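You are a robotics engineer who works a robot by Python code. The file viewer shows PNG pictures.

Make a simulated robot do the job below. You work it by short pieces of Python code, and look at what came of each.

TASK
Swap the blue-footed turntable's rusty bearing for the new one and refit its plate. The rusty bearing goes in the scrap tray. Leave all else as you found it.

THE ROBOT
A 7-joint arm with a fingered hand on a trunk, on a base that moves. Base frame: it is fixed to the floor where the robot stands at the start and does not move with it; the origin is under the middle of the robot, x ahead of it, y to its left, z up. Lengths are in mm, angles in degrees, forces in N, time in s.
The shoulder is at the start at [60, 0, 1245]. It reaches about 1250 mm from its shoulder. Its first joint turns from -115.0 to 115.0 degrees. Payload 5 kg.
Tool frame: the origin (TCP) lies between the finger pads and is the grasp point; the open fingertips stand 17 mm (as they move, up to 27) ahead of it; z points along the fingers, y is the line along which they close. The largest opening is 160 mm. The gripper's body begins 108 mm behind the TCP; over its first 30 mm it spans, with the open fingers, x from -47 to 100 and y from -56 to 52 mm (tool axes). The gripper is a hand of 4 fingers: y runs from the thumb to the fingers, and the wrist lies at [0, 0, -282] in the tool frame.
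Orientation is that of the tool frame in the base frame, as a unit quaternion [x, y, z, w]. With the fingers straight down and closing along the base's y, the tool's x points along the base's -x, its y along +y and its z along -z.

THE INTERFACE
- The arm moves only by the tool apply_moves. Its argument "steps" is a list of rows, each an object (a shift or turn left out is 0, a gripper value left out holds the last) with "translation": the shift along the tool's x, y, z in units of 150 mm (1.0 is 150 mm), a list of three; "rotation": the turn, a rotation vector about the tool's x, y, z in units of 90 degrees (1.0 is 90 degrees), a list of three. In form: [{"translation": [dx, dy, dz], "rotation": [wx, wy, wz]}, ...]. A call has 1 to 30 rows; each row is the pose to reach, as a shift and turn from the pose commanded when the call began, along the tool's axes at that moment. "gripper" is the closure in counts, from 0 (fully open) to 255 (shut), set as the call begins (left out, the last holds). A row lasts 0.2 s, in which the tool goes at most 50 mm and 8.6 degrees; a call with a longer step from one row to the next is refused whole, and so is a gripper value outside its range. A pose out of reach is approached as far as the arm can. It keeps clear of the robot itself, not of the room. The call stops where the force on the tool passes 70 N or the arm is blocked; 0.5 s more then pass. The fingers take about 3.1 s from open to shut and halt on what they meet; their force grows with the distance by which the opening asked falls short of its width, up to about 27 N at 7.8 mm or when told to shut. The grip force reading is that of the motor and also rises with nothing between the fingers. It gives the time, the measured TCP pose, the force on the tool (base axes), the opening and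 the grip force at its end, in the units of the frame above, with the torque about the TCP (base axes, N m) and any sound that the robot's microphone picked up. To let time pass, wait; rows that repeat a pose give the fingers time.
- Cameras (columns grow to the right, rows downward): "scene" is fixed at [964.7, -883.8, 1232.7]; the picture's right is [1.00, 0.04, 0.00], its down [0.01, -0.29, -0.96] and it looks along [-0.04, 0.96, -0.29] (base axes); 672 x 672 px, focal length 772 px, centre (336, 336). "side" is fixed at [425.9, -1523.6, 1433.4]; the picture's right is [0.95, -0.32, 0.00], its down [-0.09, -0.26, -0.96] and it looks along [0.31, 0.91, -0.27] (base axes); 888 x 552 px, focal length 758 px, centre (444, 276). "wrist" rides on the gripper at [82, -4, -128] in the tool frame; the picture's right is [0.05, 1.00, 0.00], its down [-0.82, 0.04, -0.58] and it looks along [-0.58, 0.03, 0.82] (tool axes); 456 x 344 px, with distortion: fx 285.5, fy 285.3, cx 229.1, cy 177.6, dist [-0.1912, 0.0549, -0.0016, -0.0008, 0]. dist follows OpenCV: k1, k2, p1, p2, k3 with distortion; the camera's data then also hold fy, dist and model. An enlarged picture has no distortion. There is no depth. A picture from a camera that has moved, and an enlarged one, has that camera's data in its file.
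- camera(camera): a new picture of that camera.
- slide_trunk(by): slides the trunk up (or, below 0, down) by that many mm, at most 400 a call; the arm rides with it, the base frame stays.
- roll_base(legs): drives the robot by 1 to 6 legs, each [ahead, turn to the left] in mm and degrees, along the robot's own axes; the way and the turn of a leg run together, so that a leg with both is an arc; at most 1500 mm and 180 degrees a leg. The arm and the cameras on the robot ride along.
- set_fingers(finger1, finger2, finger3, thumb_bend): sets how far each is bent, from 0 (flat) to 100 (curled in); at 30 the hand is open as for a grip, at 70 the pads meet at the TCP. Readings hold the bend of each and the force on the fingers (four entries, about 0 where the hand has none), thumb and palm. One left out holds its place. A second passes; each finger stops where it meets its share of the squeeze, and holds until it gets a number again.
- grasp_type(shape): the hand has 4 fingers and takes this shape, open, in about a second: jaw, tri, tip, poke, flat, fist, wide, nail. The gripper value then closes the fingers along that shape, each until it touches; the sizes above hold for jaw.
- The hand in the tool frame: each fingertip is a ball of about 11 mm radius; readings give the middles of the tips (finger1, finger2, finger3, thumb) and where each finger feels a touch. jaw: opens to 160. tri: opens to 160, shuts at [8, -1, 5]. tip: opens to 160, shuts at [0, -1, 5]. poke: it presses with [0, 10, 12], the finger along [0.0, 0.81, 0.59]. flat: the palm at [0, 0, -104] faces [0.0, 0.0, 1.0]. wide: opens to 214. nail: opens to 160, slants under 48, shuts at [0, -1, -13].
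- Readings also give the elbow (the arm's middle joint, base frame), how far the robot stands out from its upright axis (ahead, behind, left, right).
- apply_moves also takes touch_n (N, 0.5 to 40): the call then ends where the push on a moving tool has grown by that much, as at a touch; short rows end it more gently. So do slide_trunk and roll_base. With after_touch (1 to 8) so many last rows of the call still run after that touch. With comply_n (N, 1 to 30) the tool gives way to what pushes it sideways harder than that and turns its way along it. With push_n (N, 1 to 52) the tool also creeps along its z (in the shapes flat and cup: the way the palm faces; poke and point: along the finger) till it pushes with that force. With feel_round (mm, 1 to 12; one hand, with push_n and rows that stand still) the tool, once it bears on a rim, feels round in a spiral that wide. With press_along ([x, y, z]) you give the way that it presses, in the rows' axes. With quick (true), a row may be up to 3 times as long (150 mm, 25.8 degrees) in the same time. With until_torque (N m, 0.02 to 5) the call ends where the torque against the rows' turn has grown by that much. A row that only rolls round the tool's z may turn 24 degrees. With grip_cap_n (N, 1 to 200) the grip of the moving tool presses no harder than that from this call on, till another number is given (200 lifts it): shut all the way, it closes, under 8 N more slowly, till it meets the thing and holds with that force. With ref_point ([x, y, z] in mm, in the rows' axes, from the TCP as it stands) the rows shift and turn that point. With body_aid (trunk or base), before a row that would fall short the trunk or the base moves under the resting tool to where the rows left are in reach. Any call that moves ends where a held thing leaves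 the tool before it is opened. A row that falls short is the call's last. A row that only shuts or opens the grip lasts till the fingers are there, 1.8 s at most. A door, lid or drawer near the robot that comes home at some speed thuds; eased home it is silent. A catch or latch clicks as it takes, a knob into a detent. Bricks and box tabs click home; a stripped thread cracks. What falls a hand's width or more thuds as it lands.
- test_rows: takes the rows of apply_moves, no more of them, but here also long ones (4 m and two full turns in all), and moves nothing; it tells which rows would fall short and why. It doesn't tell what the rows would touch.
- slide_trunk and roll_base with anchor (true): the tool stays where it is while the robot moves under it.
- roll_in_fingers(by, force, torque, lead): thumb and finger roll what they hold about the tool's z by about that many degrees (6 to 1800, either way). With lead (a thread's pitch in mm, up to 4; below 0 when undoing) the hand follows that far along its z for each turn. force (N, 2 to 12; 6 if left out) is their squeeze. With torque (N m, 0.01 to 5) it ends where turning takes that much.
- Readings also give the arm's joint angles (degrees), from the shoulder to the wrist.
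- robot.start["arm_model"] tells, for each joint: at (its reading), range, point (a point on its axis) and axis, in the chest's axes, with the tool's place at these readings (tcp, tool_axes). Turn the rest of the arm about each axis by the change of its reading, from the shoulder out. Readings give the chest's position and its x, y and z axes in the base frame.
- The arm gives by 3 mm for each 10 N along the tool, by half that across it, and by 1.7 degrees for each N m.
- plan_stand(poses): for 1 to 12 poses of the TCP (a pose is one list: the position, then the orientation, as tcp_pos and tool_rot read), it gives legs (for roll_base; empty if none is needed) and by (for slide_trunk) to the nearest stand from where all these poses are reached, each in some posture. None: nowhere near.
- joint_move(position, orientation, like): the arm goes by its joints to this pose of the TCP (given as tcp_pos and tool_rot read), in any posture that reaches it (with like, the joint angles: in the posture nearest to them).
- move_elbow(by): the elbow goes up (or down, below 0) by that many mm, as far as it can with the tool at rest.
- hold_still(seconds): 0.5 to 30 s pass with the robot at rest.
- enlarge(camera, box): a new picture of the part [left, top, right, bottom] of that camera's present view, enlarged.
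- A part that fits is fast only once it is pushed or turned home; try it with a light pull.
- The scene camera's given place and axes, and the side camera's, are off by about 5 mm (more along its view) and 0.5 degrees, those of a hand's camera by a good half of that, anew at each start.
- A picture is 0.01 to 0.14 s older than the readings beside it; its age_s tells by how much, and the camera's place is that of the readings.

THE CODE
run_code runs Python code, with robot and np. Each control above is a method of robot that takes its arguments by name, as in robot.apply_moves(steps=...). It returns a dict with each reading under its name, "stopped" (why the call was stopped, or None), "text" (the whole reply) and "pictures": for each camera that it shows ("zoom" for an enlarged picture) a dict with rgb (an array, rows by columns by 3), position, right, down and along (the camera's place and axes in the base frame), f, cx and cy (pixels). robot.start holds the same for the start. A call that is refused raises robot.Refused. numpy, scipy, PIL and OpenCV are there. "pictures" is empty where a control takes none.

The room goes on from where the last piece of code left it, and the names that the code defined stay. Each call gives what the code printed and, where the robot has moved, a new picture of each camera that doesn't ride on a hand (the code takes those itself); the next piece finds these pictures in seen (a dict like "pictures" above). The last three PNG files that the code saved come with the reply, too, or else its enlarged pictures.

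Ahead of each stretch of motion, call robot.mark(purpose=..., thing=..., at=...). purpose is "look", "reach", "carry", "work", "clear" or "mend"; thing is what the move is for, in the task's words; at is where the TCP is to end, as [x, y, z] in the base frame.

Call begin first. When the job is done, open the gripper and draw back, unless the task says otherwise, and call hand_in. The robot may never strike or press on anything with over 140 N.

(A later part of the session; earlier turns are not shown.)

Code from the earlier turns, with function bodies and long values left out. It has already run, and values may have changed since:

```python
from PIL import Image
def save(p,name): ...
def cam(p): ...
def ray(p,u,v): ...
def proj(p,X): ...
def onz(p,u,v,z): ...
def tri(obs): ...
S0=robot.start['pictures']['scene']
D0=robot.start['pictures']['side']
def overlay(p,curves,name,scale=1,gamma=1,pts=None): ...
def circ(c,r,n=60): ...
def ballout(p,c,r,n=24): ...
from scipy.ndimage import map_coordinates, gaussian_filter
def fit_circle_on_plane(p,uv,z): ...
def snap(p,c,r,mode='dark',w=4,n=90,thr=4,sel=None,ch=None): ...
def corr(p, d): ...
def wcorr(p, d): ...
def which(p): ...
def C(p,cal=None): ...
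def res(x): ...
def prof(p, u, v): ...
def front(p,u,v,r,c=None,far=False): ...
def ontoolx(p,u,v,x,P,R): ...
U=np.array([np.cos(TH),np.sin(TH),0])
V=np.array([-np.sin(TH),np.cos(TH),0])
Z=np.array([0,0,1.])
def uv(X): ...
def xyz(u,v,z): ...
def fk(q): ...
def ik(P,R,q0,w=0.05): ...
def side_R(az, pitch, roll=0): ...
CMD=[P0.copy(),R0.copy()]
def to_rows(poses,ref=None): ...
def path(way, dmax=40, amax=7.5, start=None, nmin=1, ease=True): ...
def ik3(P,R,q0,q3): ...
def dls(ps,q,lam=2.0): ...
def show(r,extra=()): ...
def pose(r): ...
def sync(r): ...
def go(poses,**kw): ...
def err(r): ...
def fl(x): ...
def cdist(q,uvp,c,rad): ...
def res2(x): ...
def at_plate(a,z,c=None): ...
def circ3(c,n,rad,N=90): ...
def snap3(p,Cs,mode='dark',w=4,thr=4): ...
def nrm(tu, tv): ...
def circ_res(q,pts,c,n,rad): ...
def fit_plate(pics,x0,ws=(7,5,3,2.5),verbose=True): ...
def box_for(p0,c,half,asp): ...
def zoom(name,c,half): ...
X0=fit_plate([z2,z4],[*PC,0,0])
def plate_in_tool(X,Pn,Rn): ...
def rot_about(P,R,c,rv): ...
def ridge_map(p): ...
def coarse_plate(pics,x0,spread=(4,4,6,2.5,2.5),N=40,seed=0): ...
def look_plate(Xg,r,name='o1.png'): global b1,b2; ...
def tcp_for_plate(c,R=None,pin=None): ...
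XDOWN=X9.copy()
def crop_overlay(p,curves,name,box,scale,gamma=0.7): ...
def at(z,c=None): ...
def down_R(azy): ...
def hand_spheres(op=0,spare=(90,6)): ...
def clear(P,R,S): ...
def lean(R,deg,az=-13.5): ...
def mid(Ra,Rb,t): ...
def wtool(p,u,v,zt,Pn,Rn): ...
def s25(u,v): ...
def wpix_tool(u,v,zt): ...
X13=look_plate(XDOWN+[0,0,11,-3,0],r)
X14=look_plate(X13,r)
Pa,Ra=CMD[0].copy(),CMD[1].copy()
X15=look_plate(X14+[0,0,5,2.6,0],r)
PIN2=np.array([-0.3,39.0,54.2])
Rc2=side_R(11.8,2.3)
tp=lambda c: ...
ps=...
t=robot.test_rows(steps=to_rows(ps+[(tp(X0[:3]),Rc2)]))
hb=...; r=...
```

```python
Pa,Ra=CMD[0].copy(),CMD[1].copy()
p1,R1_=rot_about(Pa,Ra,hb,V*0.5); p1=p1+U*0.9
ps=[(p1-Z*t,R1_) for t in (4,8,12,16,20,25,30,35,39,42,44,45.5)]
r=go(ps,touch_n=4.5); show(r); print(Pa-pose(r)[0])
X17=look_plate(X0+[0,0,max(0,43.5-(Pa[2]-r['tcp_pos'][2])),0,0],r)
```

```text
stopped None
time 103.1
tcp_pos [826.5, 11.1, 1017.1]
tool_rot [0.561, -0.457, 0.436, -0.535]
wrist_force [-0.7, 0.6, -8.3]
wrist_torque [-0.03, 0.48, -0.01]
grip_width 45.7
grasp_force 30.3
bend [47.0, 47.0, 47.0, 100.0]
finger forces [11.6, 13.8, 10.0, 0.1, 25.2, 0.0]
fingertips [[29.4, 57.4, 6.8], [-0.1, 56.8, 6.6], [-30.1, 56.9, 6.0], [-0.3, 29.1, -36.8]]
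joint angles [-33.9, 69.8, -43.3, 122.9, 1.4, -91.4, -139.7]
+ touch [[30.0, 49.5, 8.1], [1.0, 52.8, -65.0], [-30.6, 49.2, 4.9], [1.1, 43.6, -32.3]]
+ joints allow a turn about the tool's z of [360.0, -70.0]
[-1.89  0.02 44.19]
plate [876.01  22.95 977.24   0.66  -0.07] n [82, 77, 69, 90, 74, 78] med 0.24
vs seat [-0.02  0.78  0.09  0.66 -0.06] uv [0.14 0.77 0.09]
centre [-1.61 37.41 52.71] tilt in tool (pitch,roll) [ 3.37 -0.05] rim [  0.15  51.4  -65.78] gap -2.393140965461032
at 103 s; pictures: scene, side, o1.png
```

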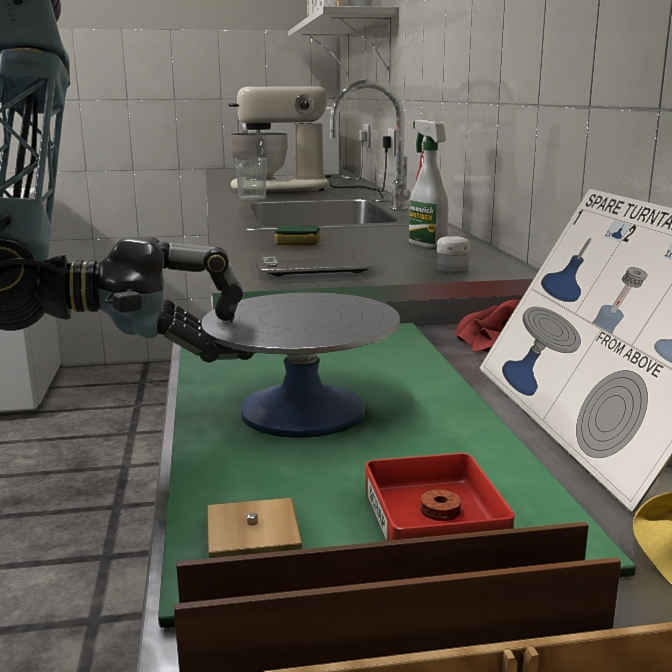

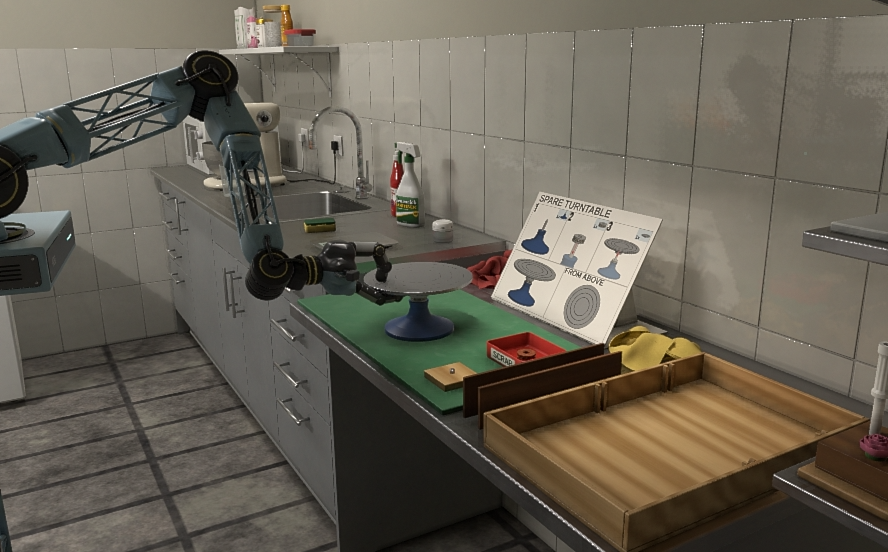

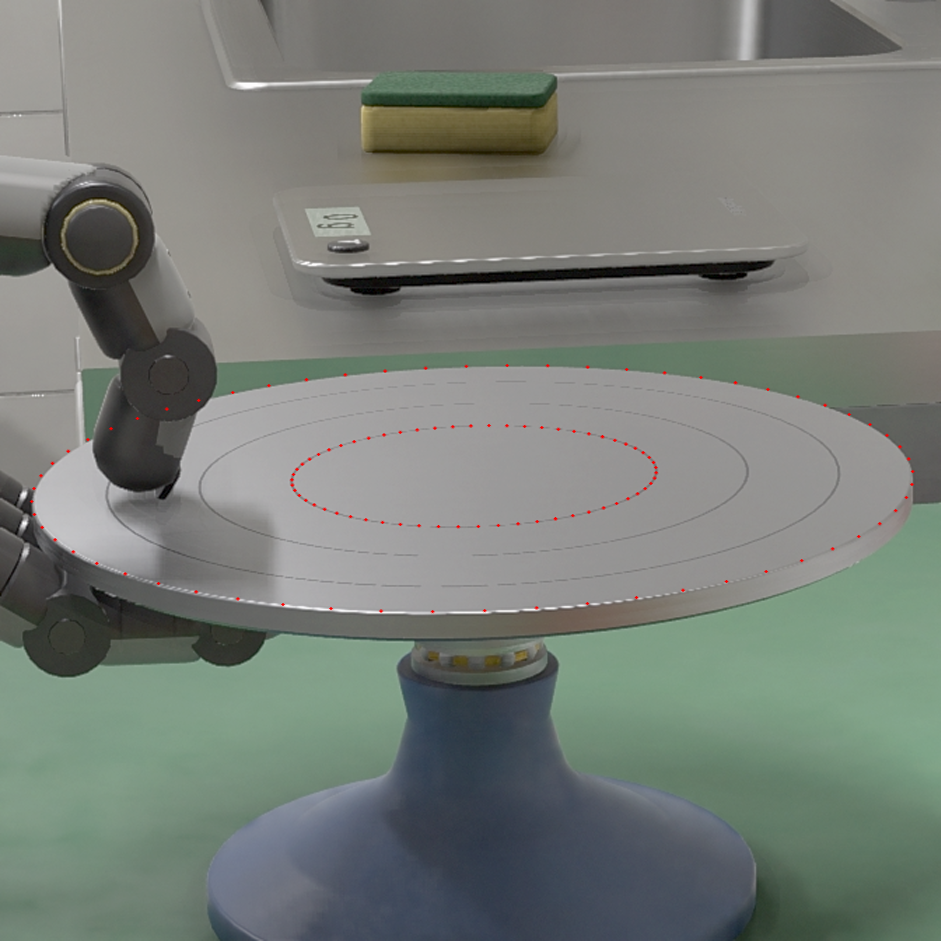

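```python
Pa,Ra=CMD[0].copy(),CMD[1].copy()
PE=Pa-U*145-Z*12
robot.mark(purpose='clear',thing="turntable's plate",at=fl(PE))
r=robot.set_fingers(finger1=43,finger2=43,finger3=43,thumb_bend=62); show(r)
ps=path([(Pa-U*12-Z*8,Ra),(Pa-U*60-Z*12,Ra),(PE,Ra)],dmax=22)
t=robot.test_rows(steps=to_rows(ps)); print(t['text'])
if t['text'].startswith('every') and r['finger forces'][4]<0.5 and max(r['finger forces'])<4:
    r=go(ps); show(r)
X18=look_plate(X0,None)
n4=robot.enlarge(camera='scene',box=[245,310,357,422])['pictures']['zoom']; overlay(n4,[],'o2.png',gamma=0.55,scale=1.3)
w13=robot.camera(camera='wrist')['pictures']['wrist']; overlay(w13,[],'o3.png',gamma=0.6,scale=2.5)
```

```text
stopped None
time 104.4
tcp_pos [826.5, 10.8, 1016.8]
tool_rot [0.562, -0.458, 0.435, -0.535]
wrist_force [-0.4, 0.3, 0.4]
wrist_torque [-0.02, 0.0, 0.03]
grip_width 74.6
grasp_force 0.1
bend [43.0, 43.0, 43.0, 65.0]
finger forces [0.1, 0.0, 0.0, 0.0, 0.1, 0.0]
fingertips [[29.9, 65.2, 7.1], [-0.2, 65.3, 6.2], [-29.8, 63.6, 6.0], [0.1, -19.3, 2.4]]
joint angles [-33.8, 69.9, -43.3, 122.8, 1.4, -91.3, -139.6]
+ mean force [-0.24, 0.3, -1.81]
every row is in reach
fingertips at the last pose, as now bent (base frame): [[694.0, -47.0, 939.0], [687.0, -18.0, 939.0], [681.0, 12.0, 940.0], [687.0, -18.0, 1023.0]]
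stopped None
time 106.7
tcp_pos [683.7, -17.8, 1004.9]
tool_rot [0.561, -0.458, 0.435, -0.535]
wrist_force [-0.7, -0.4, -0.1]
wrist_torque [-0.03, 0.0, 0.06]
grip_width 83.1
grasp_force 0.0
bend [43.0, 43.0, 43.0, 62.0]
finger forces [0.0, 0.0, 0.1, 0.0, 0.1, 0.0]
fingertips [[29.9, 65.2, 7.1], [-0.2, 64.5, 6.0], [-29.8, 63.6, 6.0], [-0.1, -27.4, 4.1]]
joint angles [-31.8, 73.5, -40.6, 138.7, 3.5, -111.0, -139.7]
+ joints allow a turn about the tool's z of [360.0, -70.0]
plate [876.51  22.55 977.08  -0.    -0.  ] n [79, 81, 81, 88, 89, 87] med 0.25
vs seat [ 0.48  0.38 -0.06 -0.    0.  ] uv [ 0.55  0.27 -0.06]
at 107 s; pictures: scene, side, o1.png, o2.png, o3.png
```

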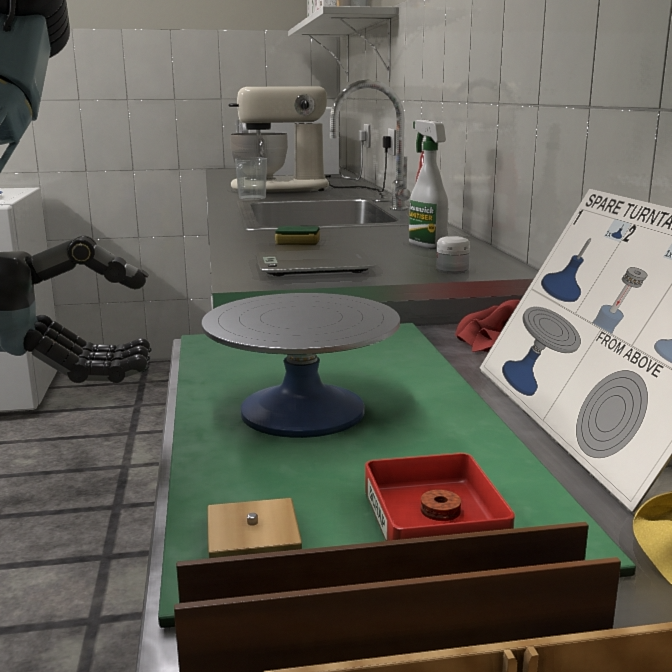

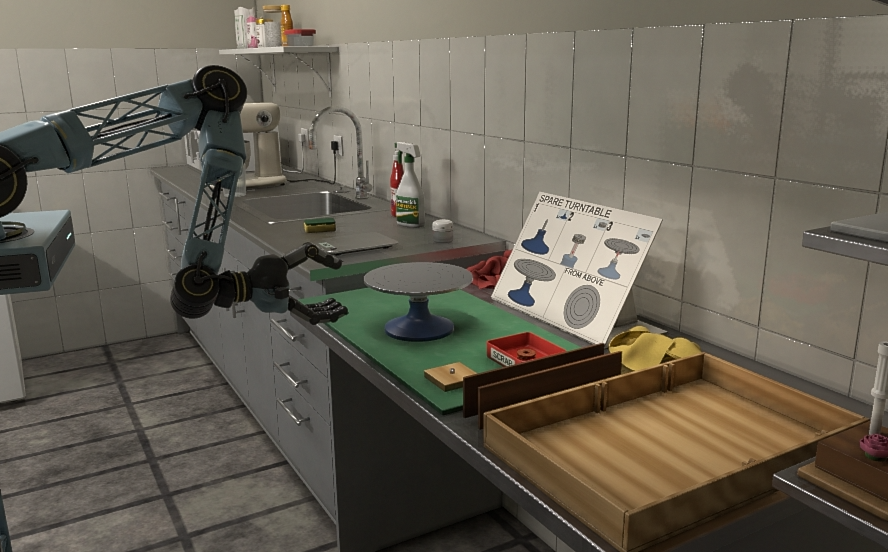

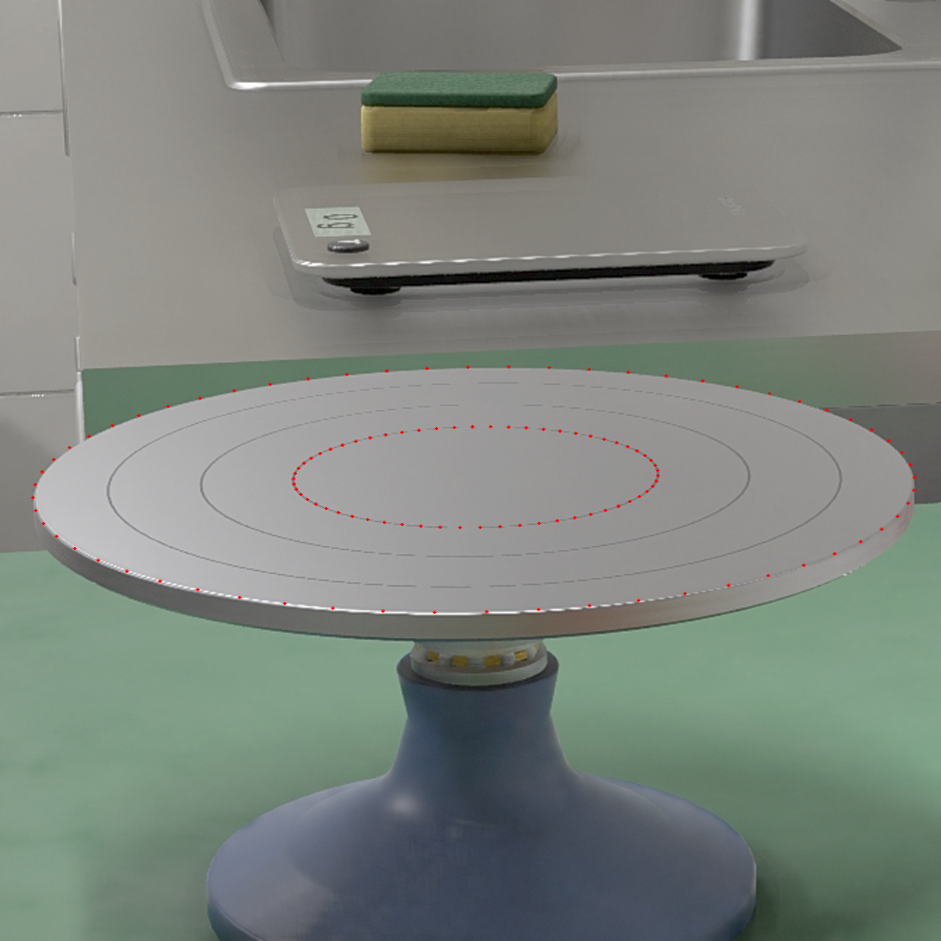

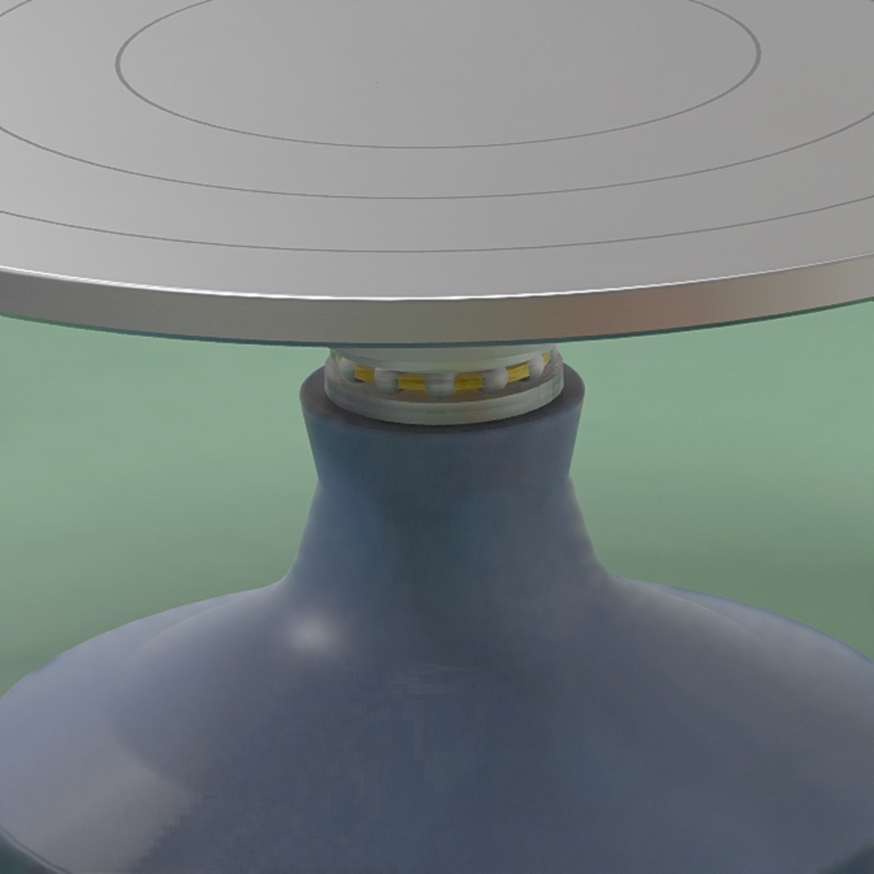

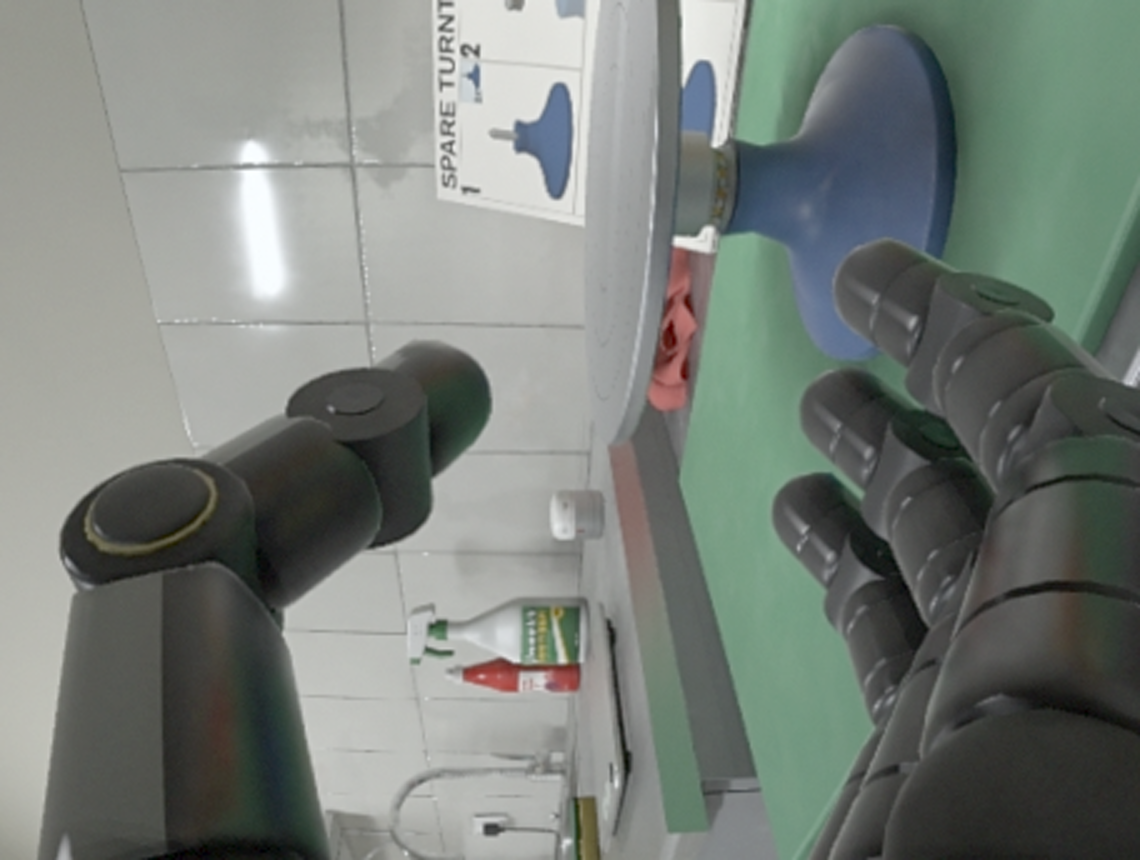

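```python
PF=xyz(650,-235,1055); RF=side_R(11.8,18,6)
ps=path([(PF,RF)],dmax=14,amax=5)
t=robot.test_rows(steps=to_rows(ps)); print(t['text'])
if t['text'].startswith('every'):
    robot.mark(purpose='clear',thing="turntable's plate",at=fl(PF))
    r=go(ps,gripper=0); show(r)
X19=look_plate(X0,None)
out=[]
for nm,p0 in (('scene',S0),('side',D0)):
    p=robot.camera(camera=nm)['pictures'][nm]
    d=np.abs(gaussian_filter(p['rgb'].astype(float),(1,1,0))-gaussian_filter(p0['rgb'].astype(float),(1,1,0))).max(2)
    im=p['rgb'].copy(); im[d>22]=(255,0,255); Image.fromarray(im).save('d_%s.png'%nm)
```

```text
every row is in reach
fingertips at the last pose, as now bent (base frame): [[675.0, -123.0, 988.0], [669.0, -93.0, 993.0], [664.0, -64.0, 996.0], [697.0, -97.0, 1080.0]]
stopped None
time 109.2
tcp_pos [684.3, -97.0, 1056.0]
tool_rot [0.602, -0.54, 0.347, -0.475]
wrist_force [-0.3, 0.0, 0.9]
wrist_torque [0.01, -0.01, -0.02]
grip_width 160.0
grasp_force 0.0
bend [1.0, 30.0, 2.0, 28.0]
finger forces [0.1, 0.1, 0.0, 0.0, 0.0, 0.0]
fingertips [[30.2, 124.7, -14.5], [-0.5, 91.3, 6.5], [-30.0, 124.4, -15.5], [-0.6, -93.1, 4.3]]
joint angles [-30.8, 65.5, -59.3, 140.7, -24.1, -99.1, -129.2]
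+ joints allow a turn about the tool's z of [360.0, -80.0]
plate [876.51  22.52 977.09  -0.    -0.01] n [79, 81, 82, 88, 89, 87] med 0.24
vs seat [ 0.48  0.35 -0.05 -0.    0.  ] uv [ 0.54  0.24 -0.05]
at 109 s; pictures: scene, side, o1.png, d_scene.png, d_side.png
```

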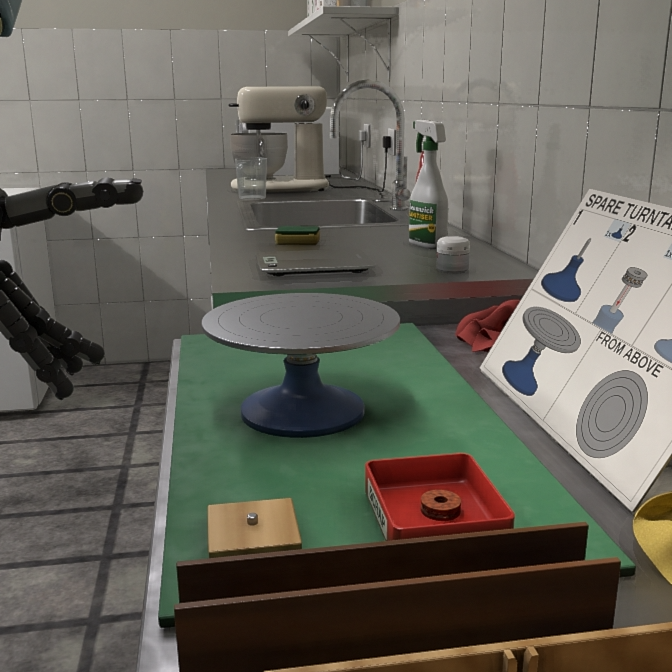

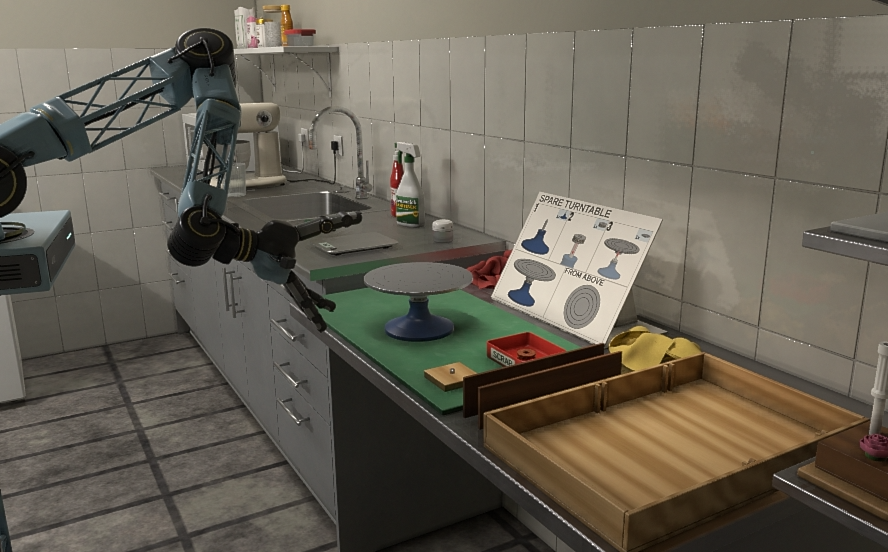

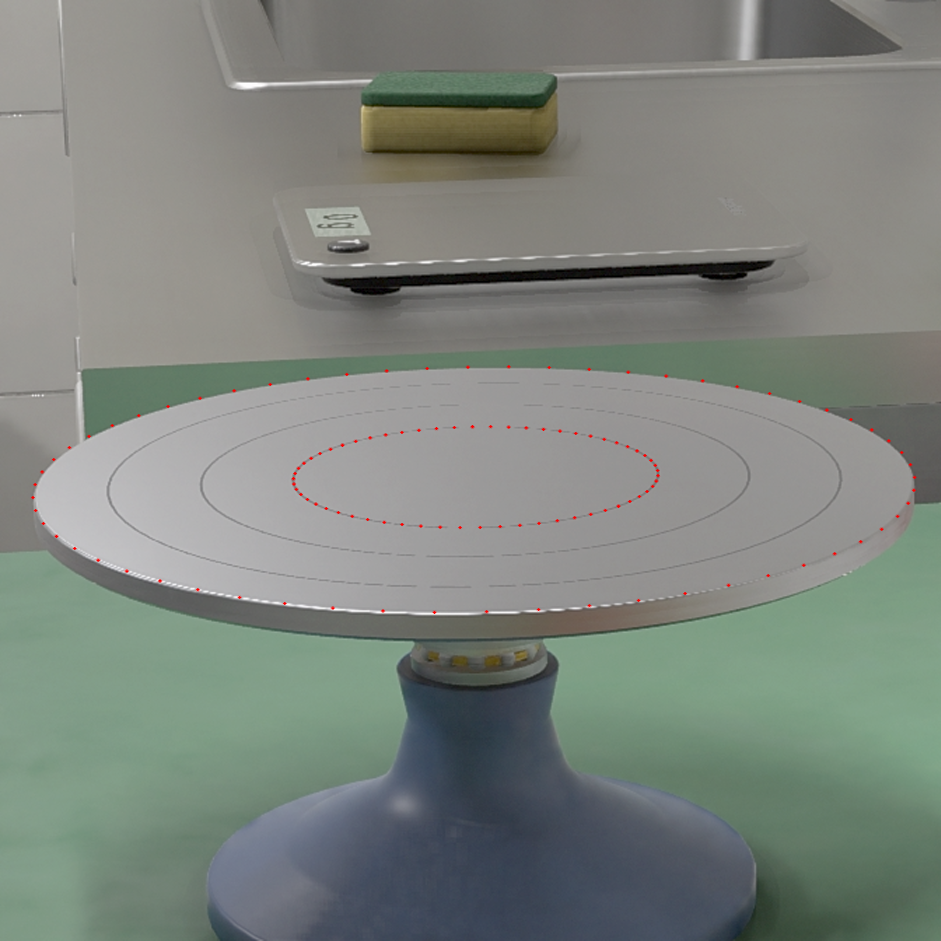

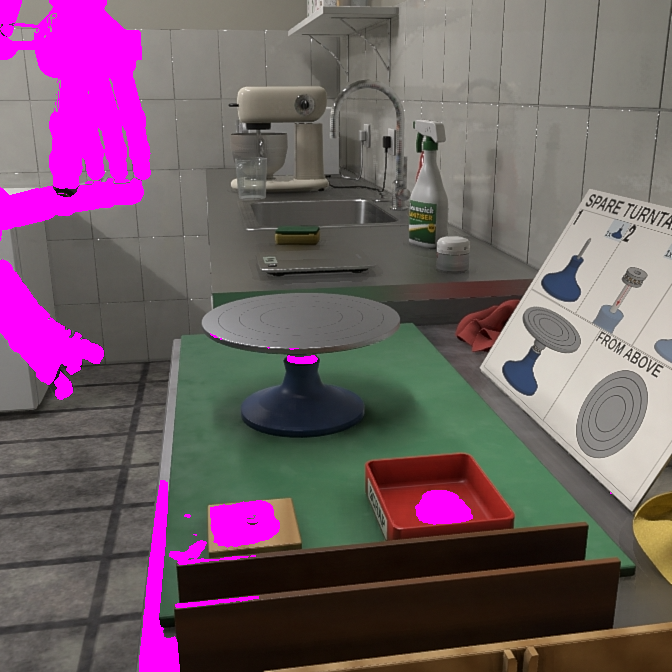

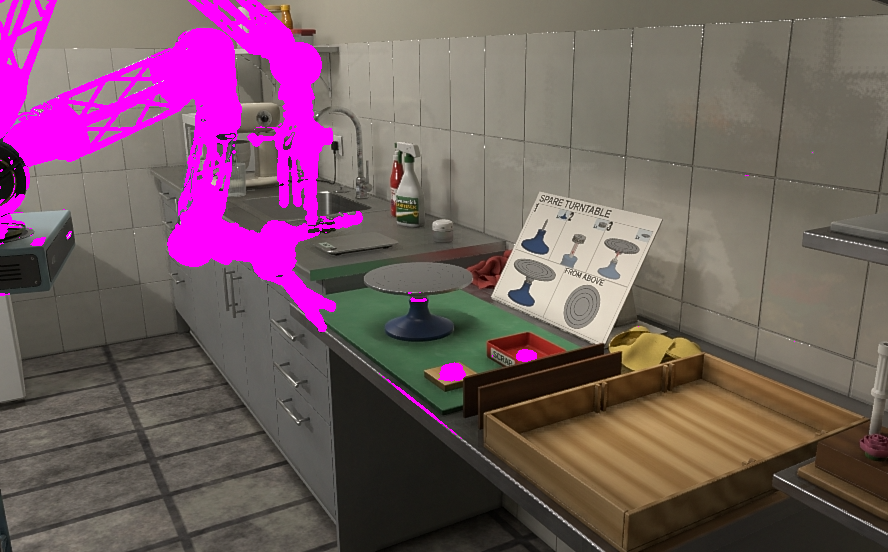

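Request:
hand_in()

```text
Handed in.
```

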